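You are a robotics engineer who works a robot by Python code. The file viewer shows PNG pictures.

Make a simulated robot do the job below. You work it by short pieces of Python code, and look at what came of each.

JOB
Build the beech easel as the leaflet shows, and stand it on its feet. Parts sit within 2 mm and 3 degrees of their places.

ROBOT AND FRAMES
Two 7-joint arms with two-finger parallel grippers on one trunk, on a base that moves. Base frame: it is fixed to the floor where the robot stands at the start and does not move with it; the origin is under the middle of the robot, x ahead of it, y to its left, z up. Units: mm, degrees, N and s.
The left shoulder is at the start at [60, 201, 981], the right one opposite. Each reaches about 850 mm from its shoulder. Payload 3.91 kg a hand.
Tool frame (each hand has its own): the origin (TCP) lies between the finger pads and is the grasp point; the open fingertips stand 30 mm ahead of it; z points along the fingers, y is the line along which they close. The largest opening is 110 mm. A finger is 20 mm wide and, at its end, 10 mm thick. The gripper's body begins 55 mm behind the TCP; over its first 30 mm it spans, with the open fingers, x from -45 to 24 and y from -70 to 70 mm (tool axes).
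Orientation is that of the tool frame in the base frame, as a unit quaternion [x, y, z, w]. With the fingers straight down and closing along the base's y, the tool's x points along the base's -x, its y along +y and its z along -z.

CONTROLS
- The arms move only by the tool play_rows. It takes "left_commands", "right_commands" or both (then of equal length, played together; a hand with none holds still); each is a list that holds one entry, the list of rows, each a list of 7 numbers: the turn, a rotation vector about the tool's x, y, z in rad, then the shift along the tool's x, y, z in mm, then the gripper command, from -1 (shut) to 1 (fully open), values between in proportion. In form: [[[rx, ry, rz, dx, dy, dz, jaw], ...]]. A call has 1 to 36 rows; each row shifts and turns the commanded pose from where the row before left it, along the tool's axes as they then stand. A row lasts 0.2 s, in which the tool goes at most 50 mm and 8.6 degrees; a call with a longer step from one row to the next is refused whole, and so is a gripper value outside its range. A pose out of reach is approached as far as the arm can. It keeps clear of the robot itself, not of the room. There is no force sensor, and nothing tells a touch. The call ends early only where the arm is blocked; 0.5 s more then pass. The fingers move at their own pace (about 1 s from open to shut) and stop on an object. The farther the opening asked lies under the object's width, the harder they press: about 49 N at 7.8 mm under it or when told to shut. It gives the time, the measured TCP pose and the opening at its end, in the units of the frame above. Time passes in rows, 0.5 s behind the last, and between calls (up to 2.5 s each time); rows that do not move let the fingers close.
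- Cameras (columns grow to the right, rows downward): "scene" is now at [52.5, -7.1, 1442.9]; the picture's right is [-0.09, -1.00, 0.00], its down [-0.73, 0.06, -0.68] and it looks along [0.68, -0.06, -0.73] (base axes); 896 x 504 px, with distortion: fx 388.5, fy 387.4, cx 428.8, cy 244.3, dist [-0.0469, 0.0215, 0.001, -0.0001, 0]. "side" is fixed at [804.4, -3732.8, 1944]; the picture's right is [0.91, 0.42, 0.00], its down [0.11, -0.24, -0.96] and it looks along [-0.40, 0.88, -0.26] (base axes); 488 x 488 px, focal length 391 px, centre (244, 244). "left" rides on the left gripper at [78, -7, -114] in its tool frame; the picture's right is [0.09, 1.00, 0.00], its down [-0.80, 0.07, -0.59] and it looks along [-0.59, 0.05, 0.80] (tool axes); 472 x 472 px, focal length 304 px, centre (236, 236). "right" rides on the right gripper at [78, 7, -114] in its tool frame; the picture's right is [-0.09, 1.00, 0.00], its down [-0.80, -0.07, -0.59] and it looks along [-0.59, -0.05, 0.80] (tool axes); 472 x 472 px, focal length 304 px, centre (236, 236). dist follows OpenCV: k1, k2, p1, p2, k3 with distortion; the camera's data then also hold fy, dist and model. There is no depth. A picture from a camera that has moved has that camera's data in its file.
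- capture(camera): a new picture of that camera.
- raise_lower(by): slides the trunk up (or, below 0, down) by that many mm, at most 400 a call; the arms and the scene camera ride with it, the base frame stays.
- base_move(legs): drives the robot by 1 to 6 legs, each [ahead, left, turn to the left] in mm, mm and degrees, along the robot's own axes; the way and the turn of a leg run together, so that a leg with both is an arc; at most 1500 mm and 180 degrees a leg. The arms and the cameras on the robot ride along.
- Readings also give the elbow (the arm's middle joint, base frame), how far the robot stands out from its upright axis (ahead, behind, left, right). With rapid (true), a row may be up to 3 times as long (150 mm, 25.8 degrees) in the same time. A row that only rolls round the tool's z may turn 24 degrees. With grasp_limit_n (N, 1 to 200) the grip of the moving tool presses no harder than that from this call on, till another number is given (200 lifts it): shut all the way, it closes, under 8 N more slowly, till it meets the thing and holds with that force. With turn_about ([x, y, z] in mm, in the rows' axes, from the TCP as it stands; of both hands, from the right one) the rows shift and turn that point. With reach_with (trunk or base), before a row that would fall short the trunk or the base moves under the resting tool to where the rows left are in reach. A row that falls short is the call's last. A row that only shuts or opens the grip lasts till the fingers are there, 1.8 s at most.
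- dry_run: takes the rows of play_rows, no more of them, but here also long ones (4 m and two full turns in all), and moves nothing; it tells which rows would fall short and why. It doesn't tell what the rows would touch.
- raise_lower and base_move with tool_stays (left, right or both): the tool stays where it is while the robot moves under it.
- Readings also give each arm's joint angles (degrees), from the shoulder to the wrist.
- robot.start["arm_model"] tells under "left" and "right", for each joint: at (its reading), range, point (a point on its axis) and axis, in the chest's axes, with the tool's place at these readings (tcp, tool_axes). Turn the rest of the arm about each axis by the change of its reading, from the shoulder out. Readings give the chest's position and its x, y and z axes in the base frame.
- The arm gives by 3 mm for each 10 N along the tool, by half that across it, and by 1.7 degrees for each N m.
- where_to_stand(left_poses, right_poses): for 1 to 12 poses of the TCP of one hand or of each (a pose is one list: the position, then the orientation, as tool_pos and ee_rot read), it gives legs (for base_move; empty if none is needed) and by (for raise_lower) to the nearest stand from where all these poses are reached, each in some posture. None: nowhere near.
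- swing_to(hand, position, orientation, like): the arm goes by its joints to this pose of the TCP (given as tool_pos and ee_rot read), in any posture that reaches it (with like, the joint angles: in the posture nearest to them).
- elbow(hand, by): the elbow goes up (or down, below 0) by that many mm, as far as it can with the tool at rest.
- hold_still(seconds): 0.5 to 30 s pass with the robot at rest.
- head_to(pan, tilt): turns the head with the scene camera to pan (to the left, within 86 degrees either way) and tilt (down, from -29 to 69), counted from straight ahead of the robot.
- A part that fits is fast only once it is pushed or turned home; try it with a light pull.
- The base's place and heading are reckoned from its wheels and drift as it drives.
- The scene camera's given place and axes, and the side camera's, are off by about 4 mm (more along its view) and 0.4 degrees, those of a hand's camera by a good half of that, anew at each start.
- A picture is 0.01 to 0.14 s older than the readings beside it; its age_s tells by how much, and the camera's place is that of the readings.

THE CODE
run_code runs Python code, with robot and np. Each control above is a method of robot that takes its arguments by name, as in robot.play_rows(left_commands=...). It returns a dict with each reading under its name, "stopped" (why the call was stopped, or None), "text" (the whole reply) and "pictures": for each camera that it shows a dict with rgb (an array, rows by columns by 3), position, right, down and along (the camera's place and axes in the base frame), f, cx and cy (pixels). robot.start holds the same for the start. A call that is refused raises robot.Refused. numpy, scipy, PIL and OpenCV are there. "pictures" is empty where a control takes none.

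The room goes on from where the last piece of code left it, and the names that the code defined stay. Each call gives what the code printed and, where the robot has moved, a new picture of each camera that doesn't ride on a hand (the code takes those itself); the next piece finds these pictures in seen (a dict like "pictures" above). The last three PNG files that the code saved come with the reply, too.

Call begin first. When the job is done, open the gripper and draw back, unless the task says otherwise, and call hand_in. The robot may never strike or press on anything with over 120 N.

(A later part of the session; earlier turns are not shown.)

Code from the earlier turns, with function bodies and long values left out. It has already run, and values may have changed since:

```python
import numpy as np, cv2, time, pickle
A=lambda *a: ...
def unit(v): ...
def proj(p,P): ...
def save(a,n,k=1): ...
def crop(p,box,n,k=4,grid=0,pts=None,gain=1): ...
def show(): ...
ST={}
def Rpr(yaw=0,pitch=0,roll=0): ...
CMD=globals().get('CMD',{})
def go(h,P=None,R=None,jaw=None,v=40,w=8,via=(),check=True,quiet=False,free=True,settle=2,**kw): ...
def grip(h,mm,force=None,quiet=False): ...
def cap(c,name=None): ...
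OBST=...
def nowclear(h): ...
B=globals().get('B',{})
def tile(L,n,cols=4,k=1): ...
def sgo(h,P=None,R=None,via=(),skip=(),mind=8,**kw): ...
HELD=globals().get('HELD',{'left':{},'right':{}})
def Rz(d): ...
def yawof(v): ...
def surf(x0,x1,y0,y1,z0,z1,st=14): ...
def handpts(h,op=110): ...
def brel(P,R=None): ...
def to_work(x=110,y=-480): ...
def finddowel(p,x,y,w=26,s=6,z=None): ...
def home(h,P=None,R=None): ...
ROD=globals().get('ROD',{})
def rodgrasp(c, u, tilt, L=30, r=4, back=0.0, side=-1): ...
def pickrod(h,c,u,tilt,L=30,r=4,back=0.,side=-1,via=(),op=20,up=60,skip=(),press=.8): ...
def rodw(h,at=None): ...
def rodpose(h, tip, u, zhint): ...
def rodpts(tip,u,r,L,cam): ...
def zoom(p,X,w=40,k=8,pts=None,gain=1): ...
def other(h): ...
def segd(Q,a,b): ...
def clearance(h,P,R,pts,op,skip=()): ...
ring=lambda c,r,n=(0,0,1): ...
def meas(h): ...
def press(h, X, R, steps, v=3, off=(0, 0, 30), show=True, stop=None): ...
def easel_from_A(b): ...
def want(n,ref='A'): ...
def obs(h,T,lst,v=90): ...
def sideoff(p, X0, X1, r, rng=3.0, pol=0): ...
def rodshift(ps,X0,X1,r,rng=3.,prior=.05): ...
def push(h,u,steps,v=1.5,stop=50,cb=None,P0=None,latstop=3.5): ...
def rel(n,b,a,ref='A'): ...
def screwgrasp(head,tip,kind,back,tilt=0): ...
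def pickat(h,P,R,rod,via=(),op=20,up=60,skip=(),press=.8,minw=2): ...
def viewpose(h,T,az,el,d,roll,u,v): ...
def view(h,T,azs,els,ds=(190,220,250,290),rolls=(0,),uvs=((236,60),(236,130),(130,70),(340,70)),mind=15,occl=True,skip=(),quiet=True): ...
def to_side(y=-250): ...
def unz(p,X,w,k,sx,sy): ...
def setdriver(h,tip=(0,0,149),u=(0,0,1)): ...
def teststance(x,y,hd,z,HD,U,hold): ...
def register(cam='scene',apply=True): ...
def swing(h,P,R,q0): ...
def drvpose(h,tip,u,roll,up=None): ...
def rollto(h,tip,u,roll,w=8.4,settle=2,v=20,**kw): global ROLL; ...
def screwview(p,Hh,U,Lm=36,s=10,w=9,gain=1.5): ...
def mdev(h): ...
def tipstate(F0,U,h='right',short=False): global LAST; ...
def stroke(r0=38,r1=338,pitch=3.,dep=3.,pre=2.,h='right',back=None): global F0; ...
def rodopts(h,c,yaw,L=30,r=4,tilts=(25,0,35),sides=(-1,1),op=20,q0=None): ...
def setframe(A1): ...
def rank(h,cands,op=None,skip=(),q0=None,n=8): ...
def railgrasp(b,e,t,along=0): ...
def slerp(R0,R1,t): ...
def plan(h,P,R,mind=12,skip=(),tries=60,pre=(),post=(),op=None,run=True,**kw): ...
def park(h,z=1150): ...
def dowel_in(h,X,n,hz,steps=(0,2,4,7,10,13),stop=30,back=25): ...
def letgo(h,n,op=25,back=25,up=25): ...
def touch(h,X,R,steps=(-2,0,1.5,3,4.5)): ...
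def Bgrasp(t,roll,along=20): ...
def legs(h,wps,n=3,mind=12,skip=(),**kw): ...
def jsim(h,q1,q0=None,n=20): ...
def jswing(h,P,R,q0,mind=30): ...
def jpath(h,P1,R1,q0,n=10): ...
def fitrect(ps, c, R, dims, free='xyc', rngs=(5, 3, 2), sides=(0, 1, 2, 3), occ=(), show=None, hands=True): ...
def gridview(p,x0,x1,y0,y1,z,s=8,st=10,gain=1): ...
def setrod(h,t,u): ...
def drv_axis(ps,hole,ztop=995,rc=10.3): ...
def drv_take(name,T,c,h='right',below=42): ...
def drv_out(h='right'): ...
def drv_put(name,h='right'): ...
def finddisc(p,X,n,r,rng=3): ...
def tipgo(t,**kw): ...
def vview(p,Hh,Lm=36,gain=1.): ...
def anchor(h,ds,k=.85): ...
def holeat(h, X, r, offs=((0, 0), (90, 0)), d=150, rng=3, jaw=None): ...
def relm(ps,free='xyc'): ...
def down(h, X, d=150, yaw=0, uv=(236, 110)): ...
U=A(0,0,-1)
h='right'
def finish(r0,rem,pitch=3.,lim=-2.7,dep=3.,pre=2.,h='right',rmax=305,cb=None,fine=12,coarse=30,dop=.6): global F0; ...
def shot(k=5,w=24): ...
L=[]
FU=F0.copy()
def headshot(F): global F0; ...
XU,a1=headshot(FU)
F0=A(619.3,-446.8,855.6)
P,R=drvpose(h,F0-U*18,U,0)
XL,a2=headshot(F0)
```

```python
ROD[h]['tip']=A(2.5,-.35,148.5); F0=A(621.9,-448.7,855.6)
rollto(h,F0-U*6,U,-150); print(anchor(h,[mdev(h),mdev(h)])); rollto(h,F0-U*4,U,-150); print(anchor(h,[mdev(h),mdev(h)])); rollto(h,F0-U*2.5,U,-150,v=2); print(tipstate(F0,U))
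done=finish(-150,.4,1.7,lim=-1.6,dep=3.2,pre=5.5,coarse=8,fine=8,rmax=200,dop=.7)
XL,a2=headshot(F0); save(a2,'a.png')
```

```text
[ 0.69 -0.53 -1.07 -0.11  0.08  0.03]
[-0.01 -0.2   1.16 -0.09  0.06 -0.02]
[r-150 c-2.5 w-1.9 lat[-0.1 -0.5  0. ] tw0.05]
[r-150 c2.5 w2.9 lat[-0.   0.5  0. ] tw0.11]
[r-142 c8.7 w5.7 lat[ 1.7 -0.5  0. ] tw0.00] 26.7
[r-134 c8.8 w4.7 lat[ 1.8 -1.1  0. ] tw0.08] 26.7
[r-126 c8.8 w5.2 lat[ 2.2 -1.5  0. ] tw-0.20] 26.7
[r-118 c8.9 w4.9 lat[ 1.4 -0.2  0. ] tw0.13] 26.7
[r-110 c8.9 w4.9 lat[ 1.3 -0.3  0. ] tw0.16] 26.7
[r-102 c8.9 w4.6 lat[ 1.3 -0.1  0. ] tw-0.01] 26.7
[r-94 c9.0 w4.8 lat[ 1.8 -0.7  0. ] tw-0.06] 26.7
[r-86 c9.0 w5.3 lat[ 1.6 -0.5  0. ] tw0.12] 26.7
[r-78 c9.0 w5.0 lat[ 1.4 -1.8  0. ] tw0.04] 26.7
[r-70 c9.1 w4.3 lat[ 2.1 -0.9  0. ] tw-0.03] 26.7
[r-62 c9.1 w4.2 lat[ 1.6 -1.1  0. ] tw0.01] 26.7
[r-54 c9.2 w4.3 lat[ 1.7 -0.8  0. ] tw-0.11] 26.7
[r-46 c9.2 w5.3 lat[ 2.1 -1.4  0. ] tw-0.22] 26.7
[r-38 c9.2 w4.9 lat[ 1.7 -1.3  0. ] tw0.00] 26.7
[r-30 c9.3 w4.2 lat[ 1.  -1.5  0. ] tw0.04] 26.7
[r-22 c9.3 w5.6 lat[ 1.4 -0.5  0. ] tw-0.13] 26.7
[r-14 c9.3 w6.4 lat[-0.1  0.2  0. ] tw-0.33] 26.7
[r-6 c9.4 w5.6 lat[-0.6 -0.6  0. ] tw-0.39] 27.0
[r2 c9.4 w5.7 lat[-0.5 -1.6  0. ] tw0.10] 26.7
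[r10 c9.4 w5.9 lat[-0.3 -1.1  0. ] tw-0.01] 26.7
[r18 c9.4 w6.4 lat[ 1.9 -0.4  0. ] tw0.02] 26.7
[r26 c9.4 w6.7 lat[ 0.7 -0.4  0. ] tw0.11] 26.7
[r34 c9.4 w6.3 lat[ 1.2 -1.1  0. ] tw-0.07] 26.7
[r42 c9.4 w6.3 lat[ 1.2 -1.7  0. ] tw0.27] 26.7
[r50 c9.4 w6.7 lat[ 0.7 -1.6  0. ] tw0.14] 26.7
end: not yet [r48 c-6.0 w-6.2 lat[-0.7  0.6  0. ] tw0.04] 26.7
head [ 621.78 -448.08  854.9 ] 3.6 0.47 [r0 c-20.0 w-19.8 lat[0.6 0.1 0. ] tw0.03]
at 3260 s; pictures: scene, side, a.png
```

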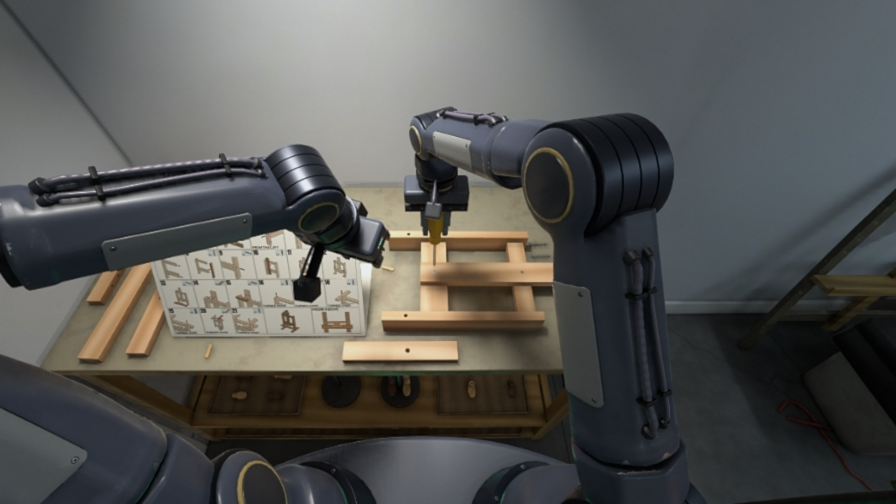

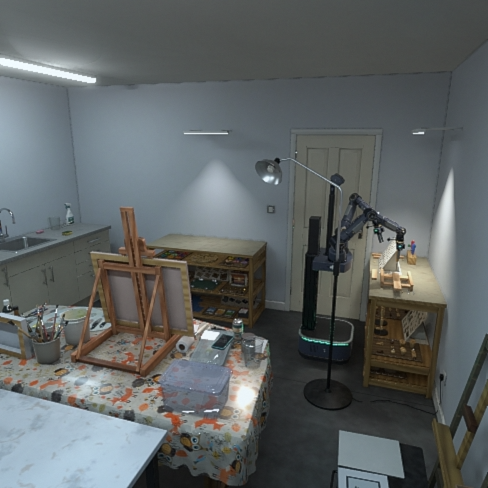

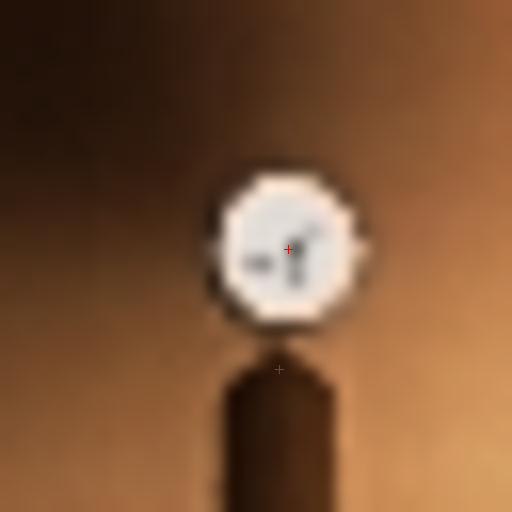

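```python
FL=F0.copy(); rollto(h,F0-U*50,U,0); sgo(h,CMD[h][0]+[0,-300,40],quiet=True); B.pop('sU',None)
home('left'); L=[]; PH={}
for nm,T in (('L',XL),('U',XU)):
    p=view('left',T,[-40,-30,-50],[62,70],ds=(150,160,175,200),uvs=((236,60),(236,130)),skip=['mast'],mind=10); PH[nm]=p
    L.append(gridview(p,T[0]-8,T[0]+8,T[1]-8,T[1]+8,855.5,s=36,st=4))
tile(L,'a.png')
```

```text
left home None [-11.3, -3.5, 5.7, 117.9, -24.1, 63.6, 25.3]
view left d 150 az -40 el 62 roll 0 (236, 60) {'mast': (24, 'hand')}
view left d 150 az -40 el 62 roll 0 (236, 60) {'mast': (21, 'hand'), 'ohand': (17, 'hand')}
at 3272 s; pictures: scene, side, a.png
```

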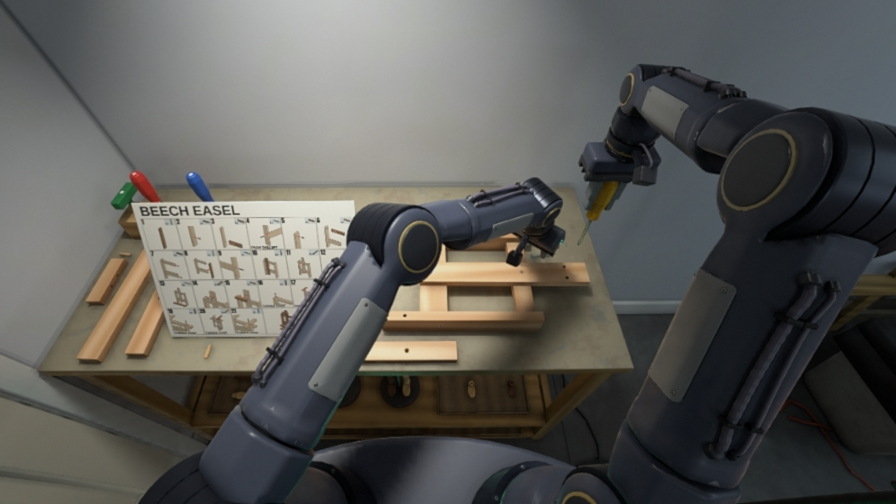

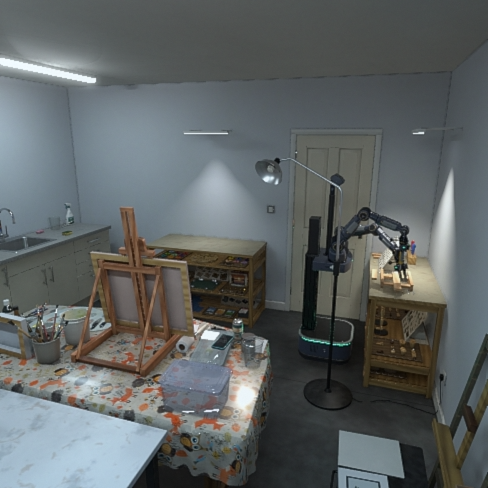

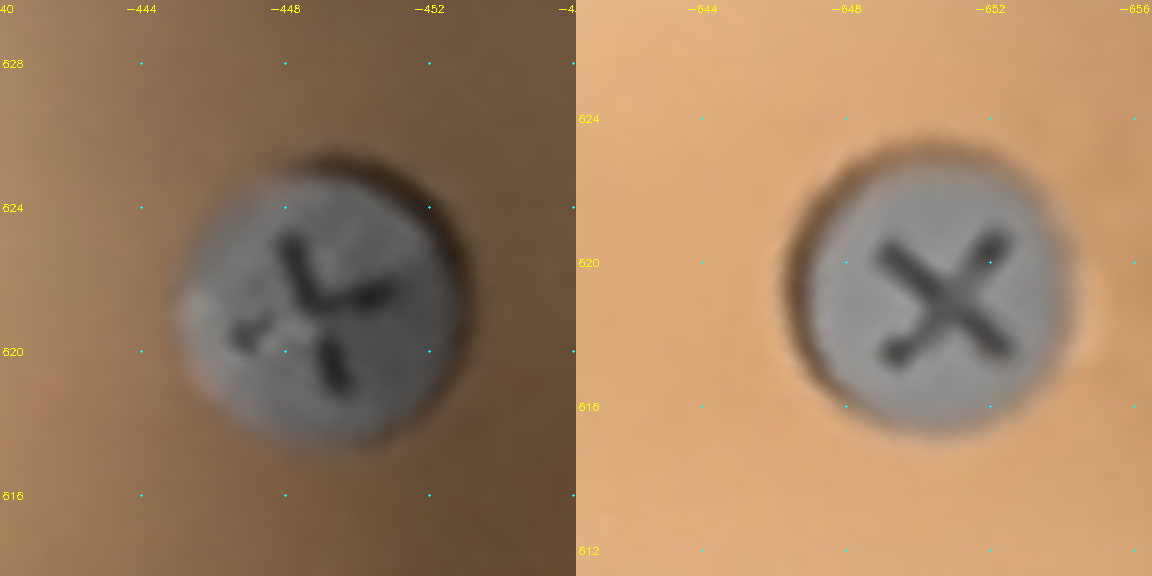

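```python
h='right'
plan('left',[520,-470,1050],Rpr(-30,30))
TG=A(640,-640,905); P,R=drvpose(h,TG,U,0); plan(h,P,R); ROLL=0
OBST['spin']=(A(640,-640,1230),np.eye(3),A(100,100,130))
try: pl=view('left',TG+[0,0,50],[-80,-70,-90,-60],[5,15,25],ds=(200,230,260),uvs=((236,130),(236,100)))
finally: del OBST['spin']
L=[]
for ro in (0,-90,-180):
    rollto(h,TG,U,ro); m=meas(h); p=cap('left'); t,u=rodw(h,m); Pm,Rm=m
    L.append(crop(p,(186,0,286,290),None,5,pts=proj(p,[t,t-u*20,t-u*90,Pm+Rm[:,2]*30])))
tile(L,'a.png',3); rollto(h,TG,U,0)
```

```text
plan left try 0 {}
plan right try 0 {}
view left d 200 az -80 el 5 roll 0 (236, 100) {'leaflet': (18, 'fore'), 'ohand': (19, 'hand')}
at 3290 s; pictures: scene, side, a.png
```

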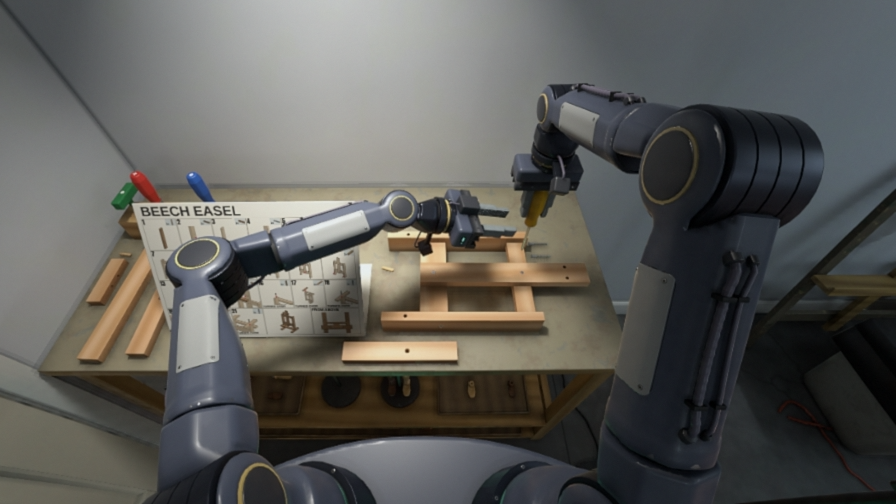

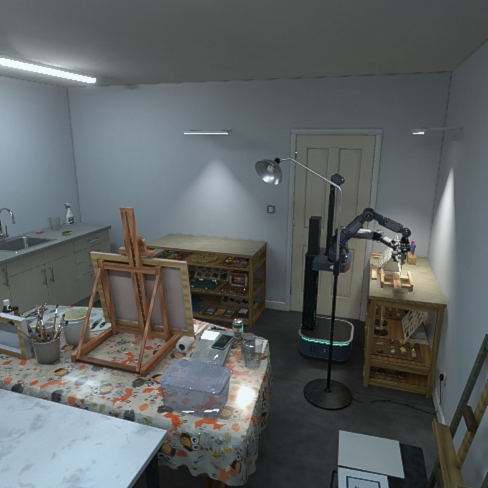

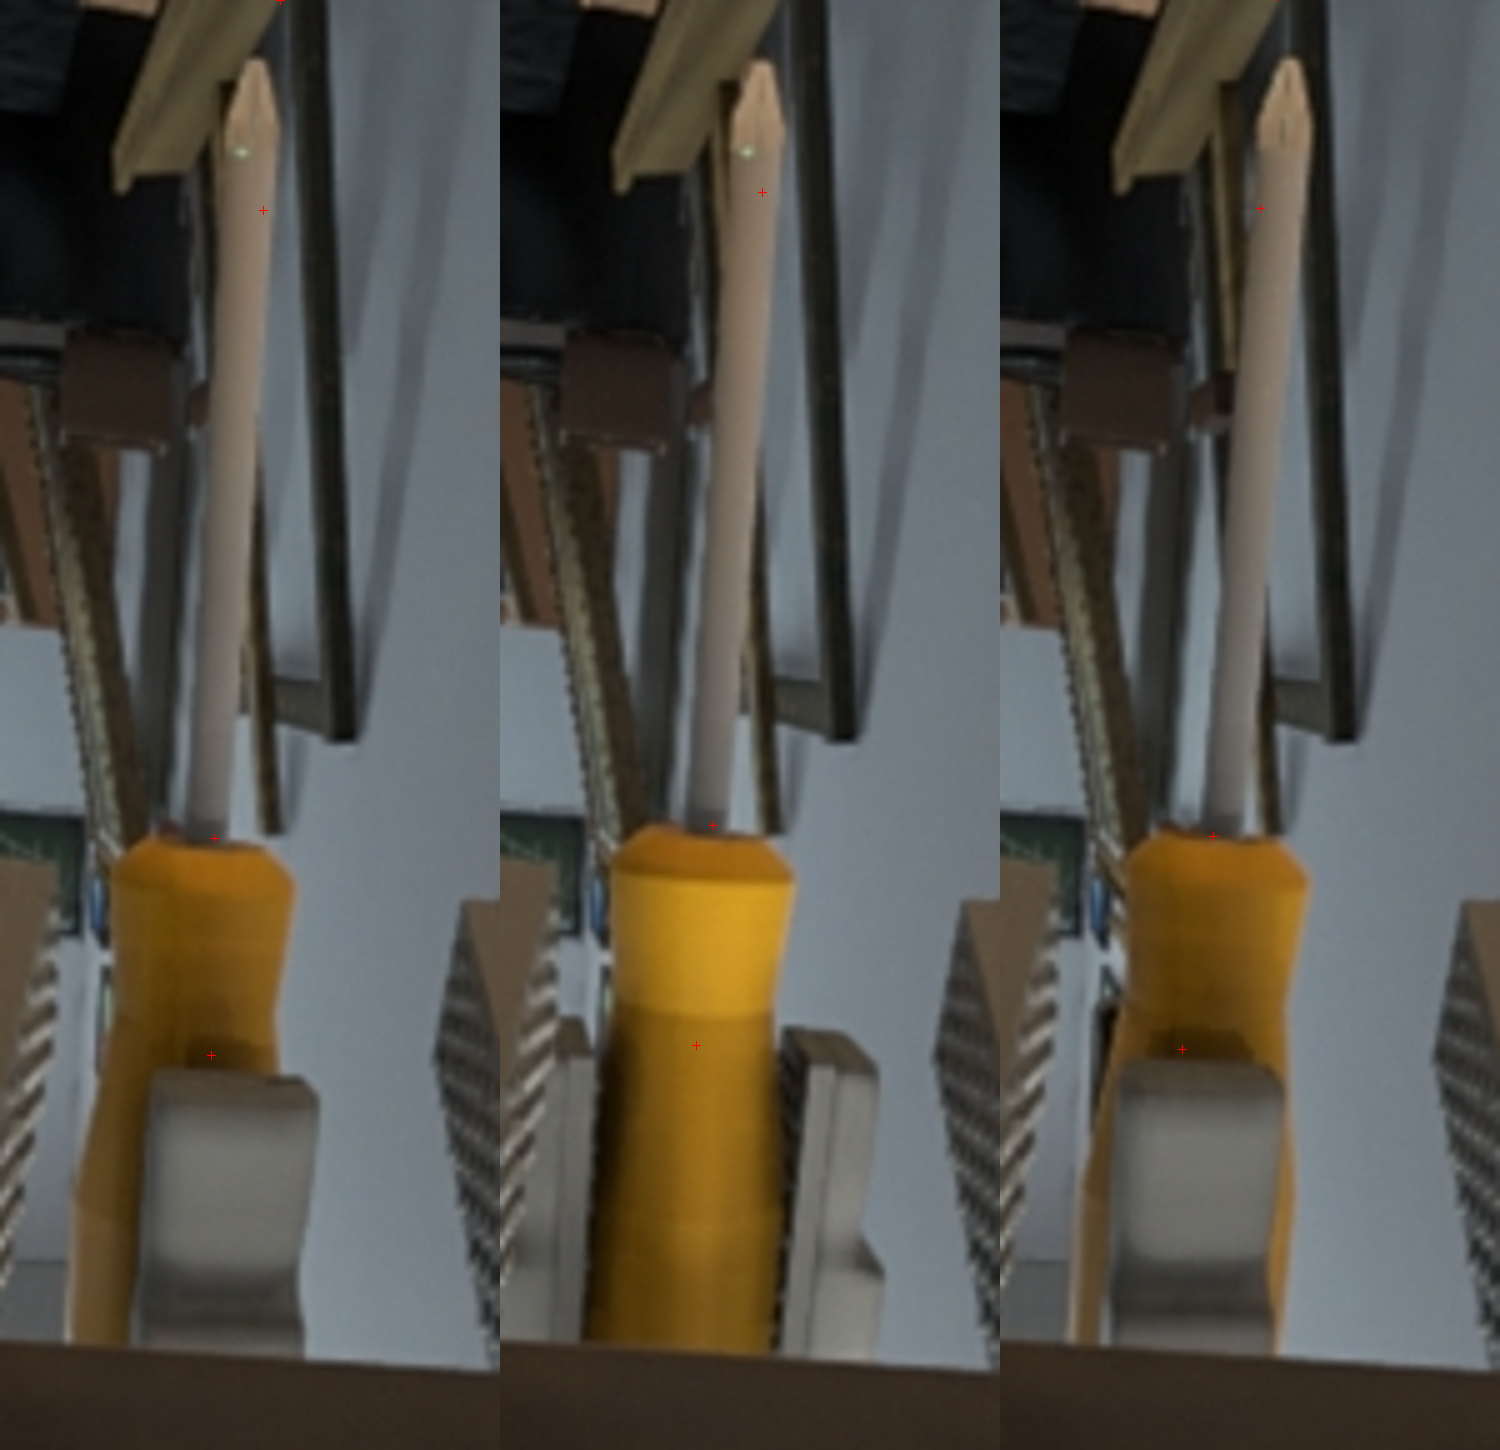

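```python
h='right'; ROD[h]['tip']=A(4.2,-.4,142); ROD[h]['u']=unit([.008,0,1]); HELD[h]={}; r_=ROD[h]; setdriver(h,tip=(4.2,-.4,142),u=r_['u'])
plan('left',[520,-470,1050],Rpr(-30,30))
TG=A(619,-520,905); Rl=Rpr(0,65); Pl=TG+[0,0,60]-Rl[:,2]*12
plan('left',Pl-Rl[:,2]*100+[0,0,0],Rl,mind=12)
P,R=drvpose(h,TG,U,-90); plan(h,P,R); ROLL=-90; anchor(h,[mdev(h),mdev(h)],.7); rollto(h,TG,U,-90)
plan('left',Pl-Rl[:,2]*55,Rl,mind=10); p=cap('left'); t,u=rodw(h,meas(h)); show()
save(crop(p,(100,0,372,300),None,3,pts=proj(p,[t-u*s for s in (0,30,60,84,112)])),'a.png')
```

```text
plan left try 0 {}
plan left try 17 {}
plan right try 0 {'oarm': (23, 'upper')}
plan left try 0 {'ohand': (27, 'hand')}
left [ 559.229 -520.157  991.8  ] z [ 0.907 -0.001 -0.421] x [-0.421  0.002 -0.907] open 40.3 q [-83.4, 75.2, -43.3, 109.0, 69.6, -26.4, -8.2]
right [ 618.727 -517.371 1047.6  ] z [ 0.002  0.01  -1.   ] x [-0.001 -1.    -0.01 ] open 26.7 q [-15.5, 44.4, 3.0, 77.5, -22.8, 65.8, -62.2]
at 3300 s; pictures: scene, side, a.png
```

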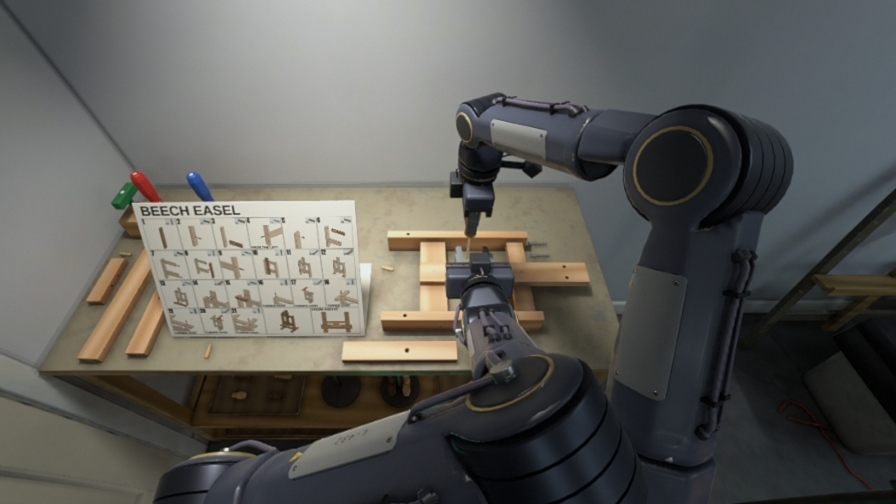

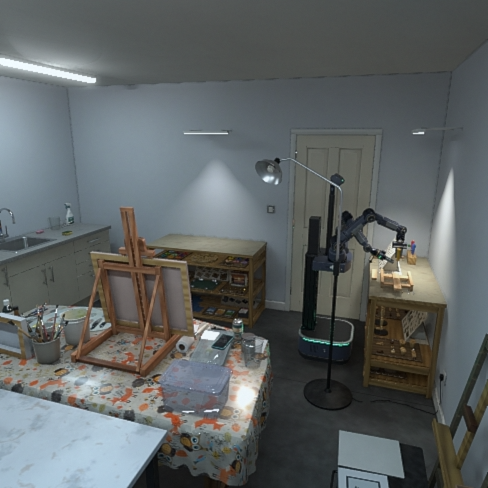

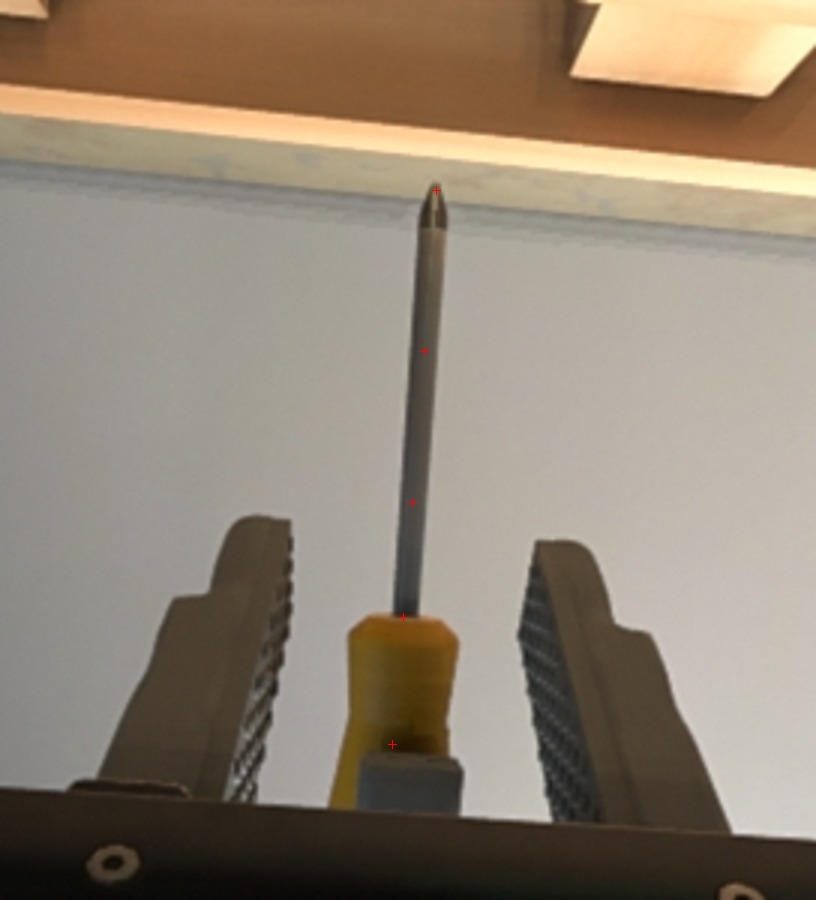

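```python
t,u=rodw(h,meas(h)); print(t,u); Pl2=Pl+[0,t[1]-TG[1],0]
sgo('left',Pl2,Rl,v=15,mind=5,quiet=True); grip('left',0); assert 3<ST['left_opening']<7
grip('right',44); HELD['right']={}
ROD[h]['tip']=A(0,0,143); ROD[h]['u']=A(0,0,1); AXr=t+[0,0,-0.5]
go(h,*drvpose(h,AXr,U,-91),v=3,w=4,quiet=True); ROLL=-91; print(mdev(h)[:3])
P0=CMD[h][0].copy(); rec=push(h,[0,0,-1],[3,5,7,8.5,10,11.5,13],stop=7)
pr=cap(h); save(zoom(pr,AXr+[0,0,60],70,6,pts=[AXr,AXr+[0,0,30],AXr+[0,0,60]],gain=1.4),'a.png')
```

```text
[ 619.74  -519.732  905.868] [ 0.005  0.003 -1.   ]
left opening 4.4 dev [-0.4 -0.1 -0.3] [-0.1  0.1  0.4]
right opening 43.7 dev [ 0.6 -0.6  0.5] [ 0.2 -0.1 -0.1]
[ 0.385  1.263 -0.7  ]
cmd 3.0 went 2.0 F~3 lat [1.3 0.1 0. ] rot [0.1 0.  0.1] 43.7
cmd 5.0 went 6.2 F~-4 lat [1.8 0.5 0. ] rot [0.2 0.  0.2] 43.7
cmd 7.0 went 7.4 F~-1 lat [0.9 0.4 0. ] rot [0.1 0.1 0.1] 43.7
cmd 8.5 went 7.6 F~3 lat [1.2 0.1 0. ] rot [0.1 0.  0.1] 43.7
cmd 10.0 went 9.5 F~2 lat [2.  0.8 0. ] rot [ 0.  -0.   0.2] 43.7
cmd 11.5 went 9.5 F~7 lat [1.3 0.9 0. ] rot [ 0.1 -0.   0.2] 43.7
cmd 13.0 went 10.0 F~10 lat [1.4 0.7 0. ] rot [ 0.1 -0.   0.2] 43.7
at 3311 s; pictures: scene, side, a.png
```

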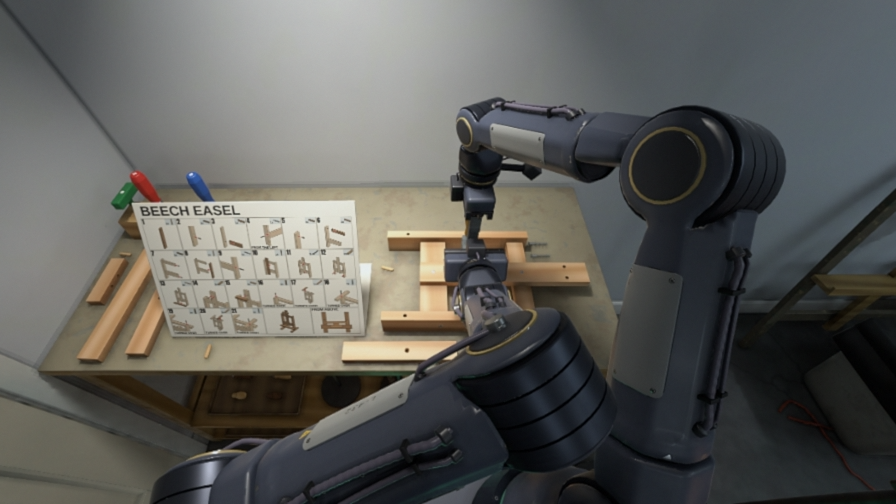

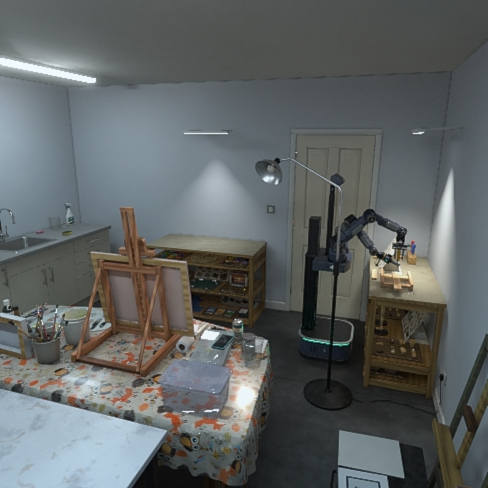

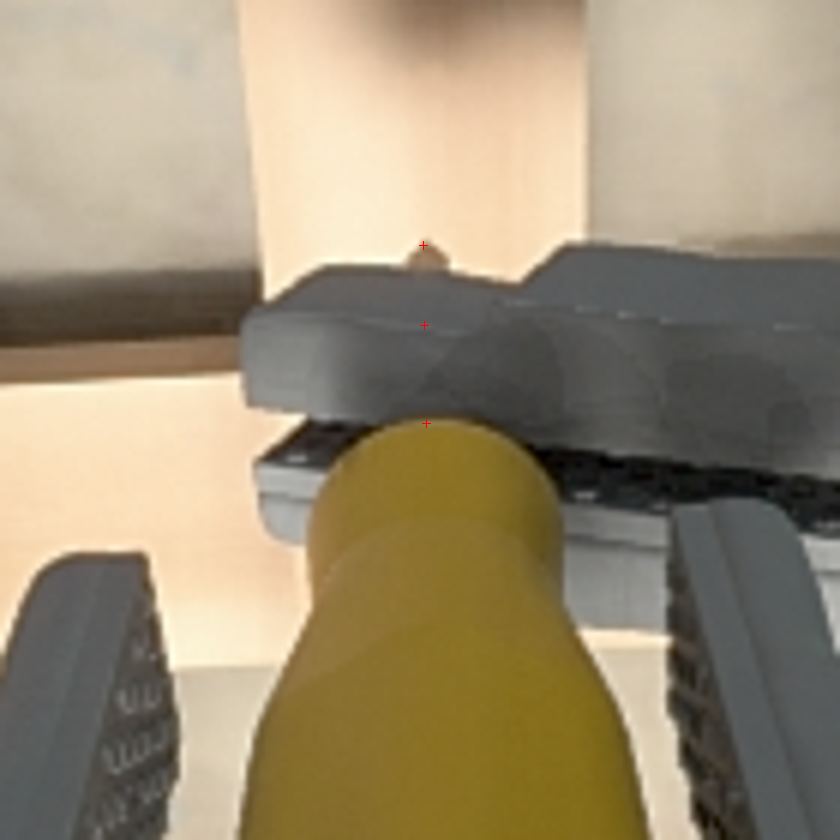

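```python
go(h,P0+[-1.6,-.7,-7],v=2,free=False,quiet=True); go(h,P0+[-1.6,-.7,-10],v=2,free=False,quiet=True)
grip(h,0); grip('left',40); go('left',Pl2-Rl[:,2]*60,Rl,v=15,quiet=True); setdriver(h,tip=(0,0,134.8))
L=[]; anchor(h,[mdev(h),mdev(h)],.8); ROLL=-91
for ro in (-180,-90,0,90):
    rollto(h,AXr,U,ro); m=meas(h); p=cap('left'); t,u=rodw(h,m); L.append(zoom(p,AXr+[0,0,10],24,10,pts=[t,t-u*20])); print(ro,tipstate(AXr,U),nowclear(h))
rollto(h,AXr,U,0); p=cap(h); t,u=rodw(h,p['right_pose']); tile(L,'a.png',4); save(zoom(p,t-u*40,50,8,pts=[t,t-u*30,t-u*60],gain=1.5),'b.png'); print(ST['right_opening'])
```

```text
right opening 27.0 dev [0.9 0.1 0.1] [ 0.  -0.1  0.2]
left opening 39.6 dev [ 0.1  0.3 -0.6] [0.2 0.3 0.4]
-180 [r-180 c-0.0 w0.7 lat[-1.5 -2.1  0. ] tw-0.18] {'mast': (50, 'held'), 'lrail': (79, 'held'), 'ohand': (20, 'held'), 'oarm': (35, 'upper')}
-90 [r-90 c-0.0 w-0.2 lat[-0.  -0.1  0. ] tw0.05] {'mast': (50, 'held'), 'lrail': (79, 'held'), 'ohand': (20, 'held'), 'oarm': (21, 'upper')}
0 [r0 c-0.0 w-1.0 lat[-0.4 -0.2  0. ] tw-0.18] {'mast': (50, 'held'), 'lrail': (79, 'held'), 'ohand': (21, 'held'), 'oarm': (-1, 'upper')}
90 [r90 c-0.0 w-0.4 lat[-2.5 -0.2  0. ] tw0.06] {'mast': (50, 'held'), 'lrail': (78, 'held'), 'ohand': (19, 'held'), 'oarm': (-17, 'upper')}
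27.0
at 3332 s; pictures: scene, side, a.png, b.png
```

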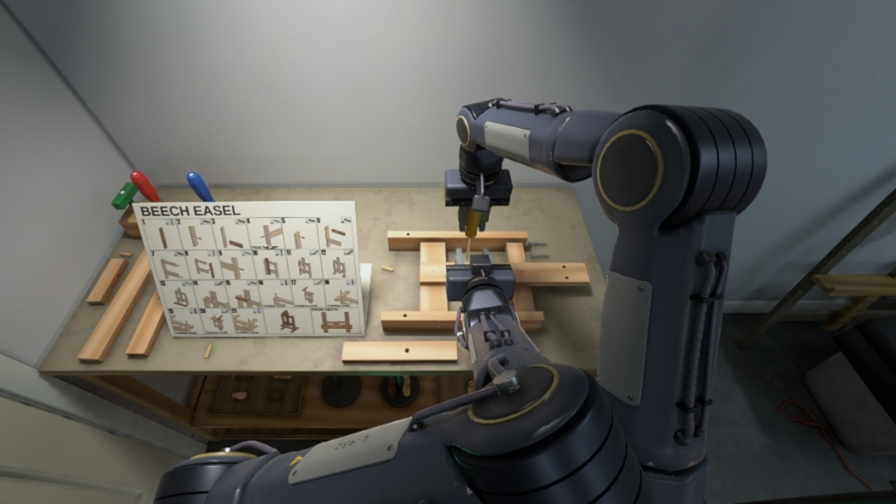

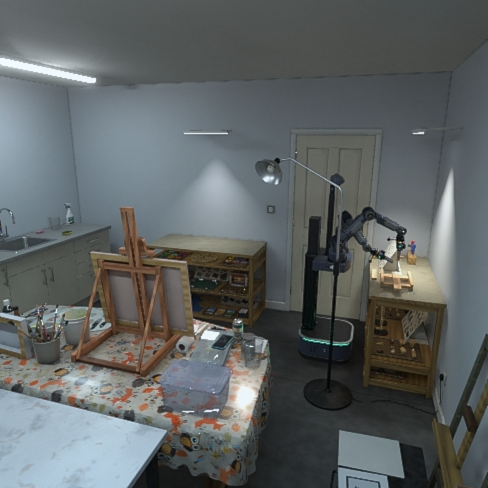

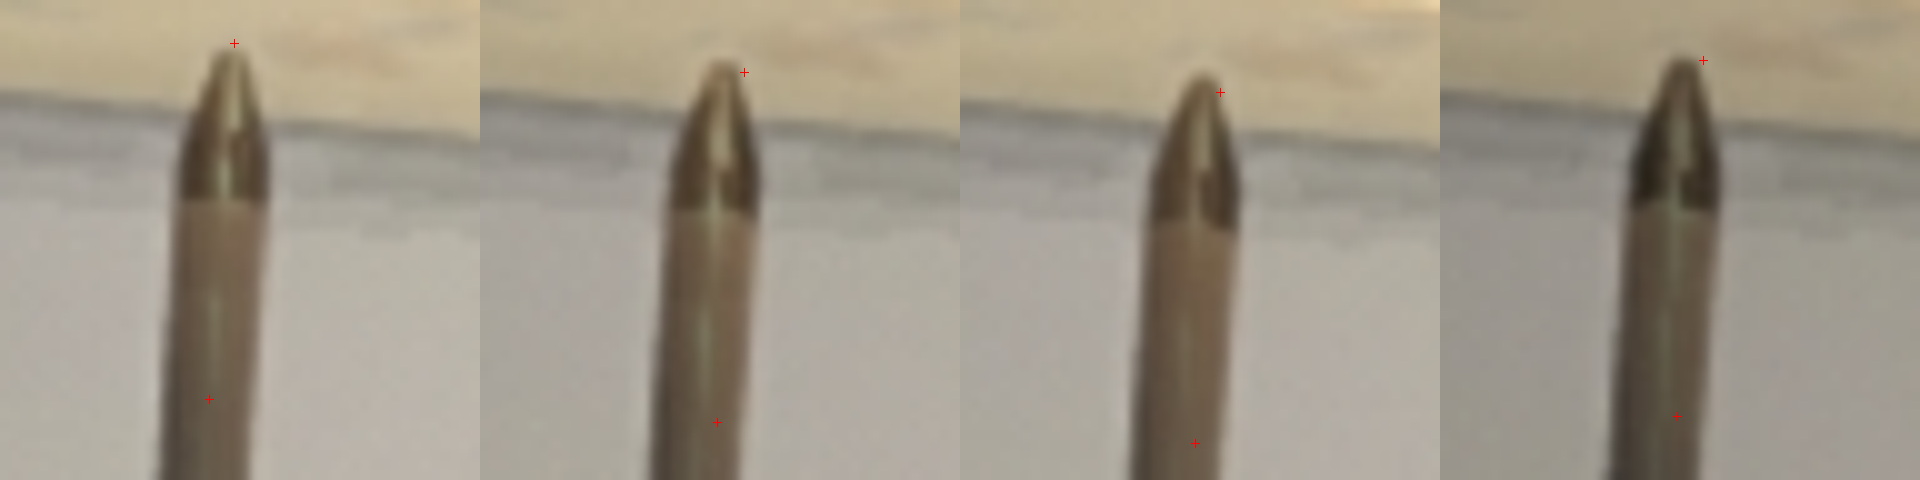

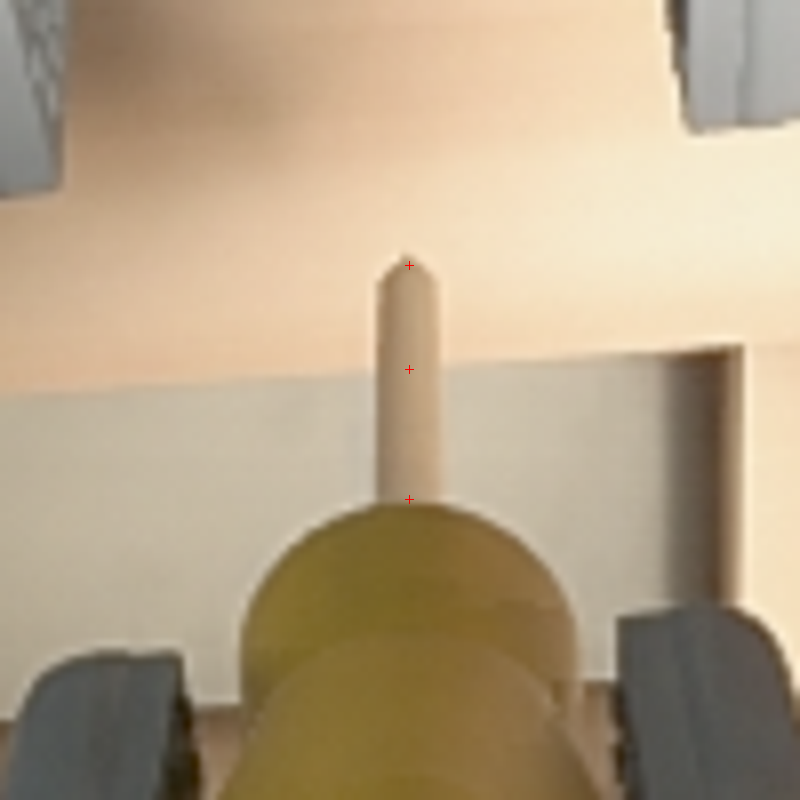

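```python
ROD[h]['tip']=A(.4,-.25,135.3)
sgo(h,CMD[h][0]+[30,-180,30],quiet=True,mind=-5)
plan('left',[520,-440,1150],Rpr(0,30)); home('left')
F0=A(621.8,-448.3,856.); HH=F0.copy()
P,R=drvpose(h,F0-U*18,U,0); plan(h,P,R); ROLL=0
OBST['spin']=(A(621,-448,1190),np.eye(3),A(95,95,140))
try: pl=view('left',F0,[-20,-30,-10,0,-40],[25,32,40],ds=(200,230,260,290),uvs=((236,60),(236,130)),skip=['mast'])
finally: del OBST['spin']
XL,a2=headshot(F0); rollto(h,XL-U*8,U,0); pl=cap('left'); t,u=rodw(h,meas(h)); print(tipstate(XL,U))
tile([a2,zoom(pl,F0+[0,0,4],16,16,pts=[t,XL])],'a.png'); show()
```

```text
plan left try 0 {}
left home None [-11.5, -3.7, 5.8, 118.1, -24.5, 63.6, 26.1]
plan right try 0 {'mast': (19, 'held')}
view left d 230 az 0 el 25 roll 0 (236, 130) {'spin': (24, 'hand')}
head [ 621.17 -448.3   856.  ] 3.4 0.47 [r0 c-20.0 w-20.5 lat[-0.1 -1.6  0. ] tw0.10]
[r0 c-8.0 w-7.9 lat[ 0.3 -1.1  0. ] tw0.06]
left [ 549.828 -445.112  933.   ] z [ 0.739 -0.03  -0.673] x [-0.673  0.002 -0.74 ] open 39.6 q [-29.5, 57.6, 6.2, 117.3, -125.3, 51.2, 145.3]
right [ 622.449 -448.893  998.4  ] z [-0.    -0.002 -1.   ] x [-1.     0.001  0.   ] open 26.9 q [-28.1, 54.3, -10.0, 73.8, -12.3, 60.4, 27.9]
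at 3349 s; pictures: scene, side, a.png
```

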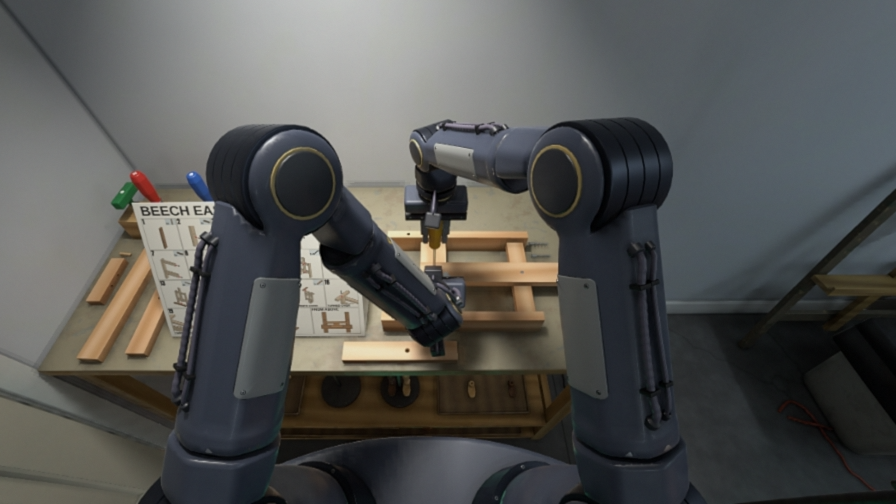

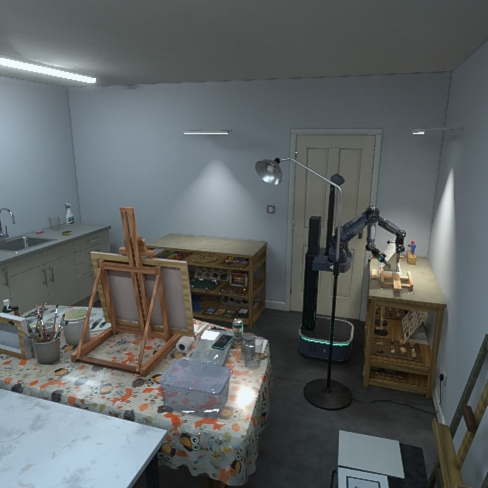

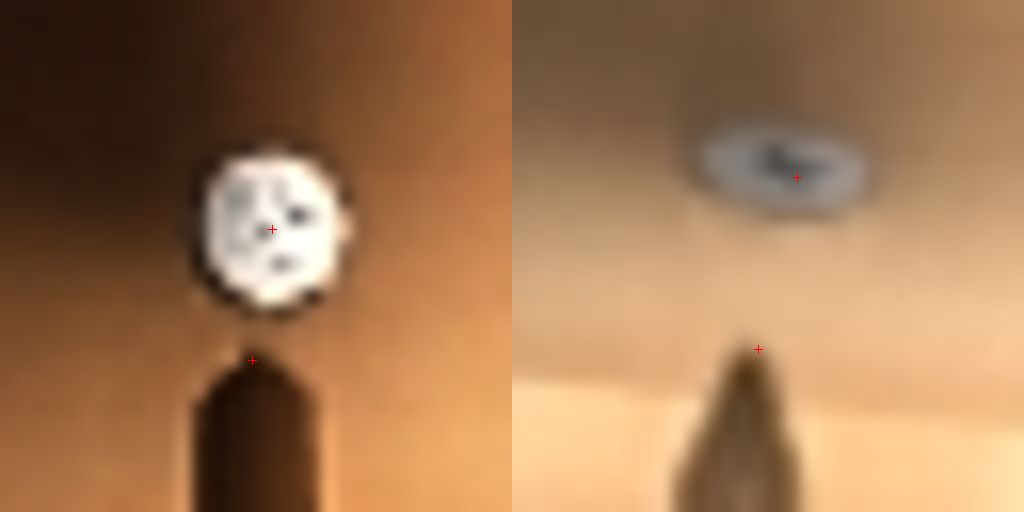

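```python
F0=XL+[.2,0,-.1]
def shot(k=8,w=15): p=cap('left'); L.append(zoom(p,HH+[0,0,5],w,k,gain=1.3)); return p
L=[]; rollto(h,F0-U*6,U,-100); print(anchor(h,[mdev(h),mdev(h)])); rollto(h,F0-U*4,U,-100); print(anchor(h,[mdev(h),mdev(h)])); rollto(h,F0-U*2.5,U,-100,v=2); print(tipstate(F0,U)); shot()
done=finish(-100,.4,1.7,lim=-1.7,dep=3.2,pre=6.5,coarse=8,fine=8,rmax=170,dop=.7,cb=shot); shot(); tile(L,'a.png',8)
```

```text
[ 0.3  -0.28 -0.82  0.07 -0.12 -0.01]
[ 0.03  0.11  0.29  0.06 -0.13 -0.04]
[r-100 c-2.5 w-3.0 lat[ 1.  -0.9  0. ] tw-0.28]
STOPPED stopped in row 3 (right hand): the arm was blocked; the commanded pose is now the measured one
STOPPED stopped in row 2 (right hand): the arm was blocked; the commanded pose is now the measured one
Traceback (most recent call last):
  File "code271", line 4, in <module>
    done=finish(-100,.4,1.7,lim=-1.7,dep=3.2,pre=6.5,coarse=8,fine=8,rmax=170,dop=.7,cb=shot); shot(); tile(L,'a.png',8)
  File "code260", line 8, in finish
    rollto(h,F0+U*(dep+pre+min(rem+.3,(ro-r0)*pitch/360)),U,ro,w=5); o.append(tipstate(F0,U)+' %.1f'%ST[h+'_opening']); op0=min(op0,ST[h+'_opening']); smax=max(smax,LAST['s'])
    ~~~~~~^^^^^^^^^^^^^^^^^^^^^^^^^^^^^^^^^^^^^^^^^^^^^^^^^^^^^^^^^
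Refused: row 1 steps farther than a row can; nothing moved
at 3367 s; pictures: scene, side
```

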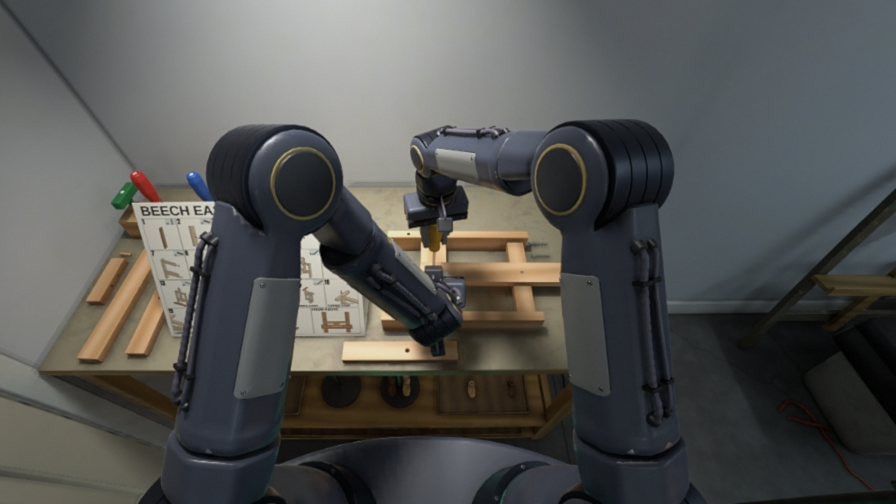

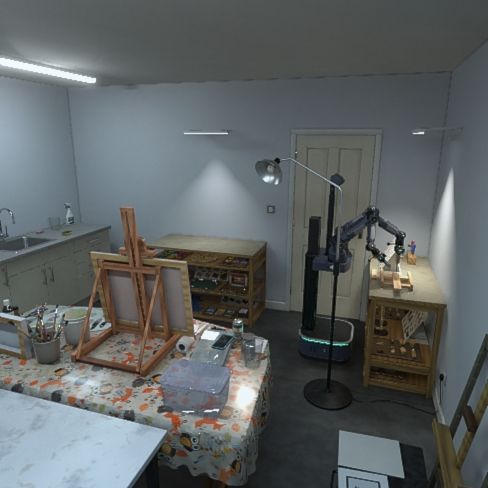

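```python
show(); print(ROLL,tipstate(F0,U),nowclear(h)); R=CMD[h][1]; print('true roll',-yawof(-R[:,0])); shot(); print(len(L))
go(h,CMD[h][0]+[0,0,12],v=2); ROLL=float(-yawof(-CMD[h][1][:,0])); shot(); tile(L,'a.png',8); print(ST['right_opening'])
```

```text
left [ 548.781 -445.956  932.5  ] z [ 0.739 -0.03  -0.673] x [-0.673  0.002 -0.74 ] open 39.6 q [-29.5, 57.6, 6.3, 117.2, -125.2, 51.2, 145.3]
right [ 621.637 -447.648  988.8  ] z [ 0.008  0.006 -1.   ] x [-0.976 -0.217 -0.009] open 26.7 q [-26.5, 54.8, -7.8, 74.7, -14.3, 58.5, 16.6]
-4 [r-4 c2.4 w2.1 lat[1.8 0.6 0. ] tw0.06] {'leaflet': (72, 'hand'), 'table': (54, 'held'), 'mast': (-1, 'held'), 'lrail': (17, 'held'), 'ohand': (27, 'held'), 'oarm': (71, 'hand')}
true roll -12.536722581406273
14
right at [ 622.2 -448.8 1000.7] err [ 0.5 -1.2 -0.1] rot [-0.  -0.   0.1] open 26.7 elb [ 377. -580. 1359.] 
26.7
at 3369 s; pictures: scene, side, a.png
```

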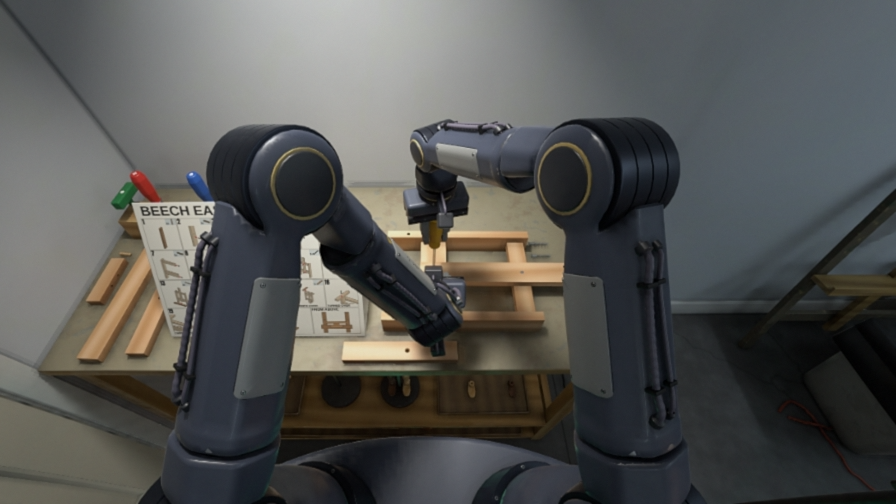

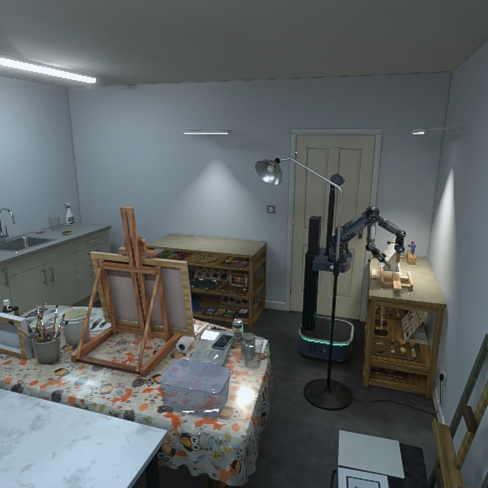

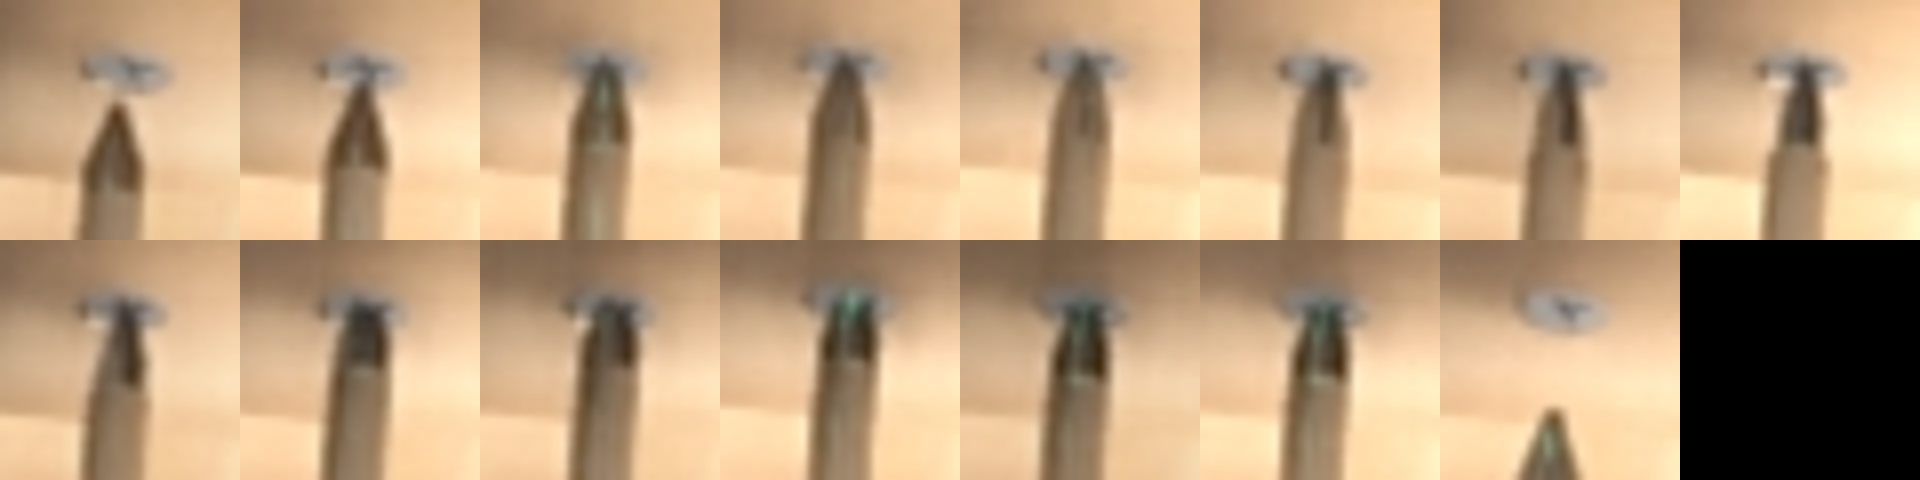

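```python
def torque_test(r0,steps=10,dr=3,push_=(2.5,5,7,8.5),lim=-2.,shots=True):
    rollto(h,F0-U*5,U,r0); anchor(h,[mdev(h),mdev(h)]); rollto(h,F0-U*2.5,U,r0,v=2); print(tipstate(F0,U))
    for s in push_:
        r=rollto(h,F0+U*s,U,r0,v=1.5); print(tipstate(F0,U)); assert not r['stopped']
    op0=ST[h+'_opening']
    for i in range(1,steps+1):
        r=rollto(h,F0+U*push_[-1],U,r0+i*dr,w=1.5); print(tipstate(F0,U),ST[h+'_opening'])
        if shots: shot()
        if r['stopped'] or LAST['tw']<lim or ST[h+'_opening']>op0+.7 or np.linalg.norm(LAST['lat'])>3.5: break
    if r['stopped']: go(h,CMD[h][0]-U*10,v=2); return
    rollto(h,F0+U*3,U,ROLL-3+LAST['tw'],w=1.5,v=2); rollto(h,F0-U*6,U,ROLL,v=2); print(tipstate(F0,U),ST[h+'_opening'])
L=[]; torque_test(-26,steps=14); shot(); tile(L,'a.png',8)
```

```text
[r-26 c-2.5 w-2.1 lat[ 0.8 -0.6  0. ] tw0.22]
[r-26 c2.5 w1.7 lat[1.9 0.9 0. ] tw0.25]
[r-26 c5.0 w3.4 lat[1.3 1.7 0. ] tw0.39]
[r-26 c7.0 w3.1 lat[1.3 1.2 0. ] tw0.60]
[r-26 c8.5 w2.8 lat[1.4 1.1 0. ] tw0.91]
[r-23 c8.5 w2.7 lat[1.5 1.3 0. ] tw0.02] 26.6
[r-20 c8.5 w3.7 lat[1.4 1.1 0. ] tw-0.27] 26.6
[r-17 c8.5 w2.7 lat[2.3 0.3 0. ] tw-1.08] 26.6
[r-14 c8.5 w3.2 lat[1.7 0.9 0. ] tw-0.91] 26.6
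STOPPED stopped in row 3 (right hand): the arm was blocked; the commanded pose is now the measured one
[r-11 c2.4 w1.9 lat[1.7 0.9 0. ] tw0.11] 26.7
right at [ 623.4 -446.7  998.3] err [ 0.7  1.2 -0.5] rot [-0.   0.1 -0.2] open 26.7 elb [ 381. -578. 1356.]
at 3382 s; pictures: scene, side, a.png
```

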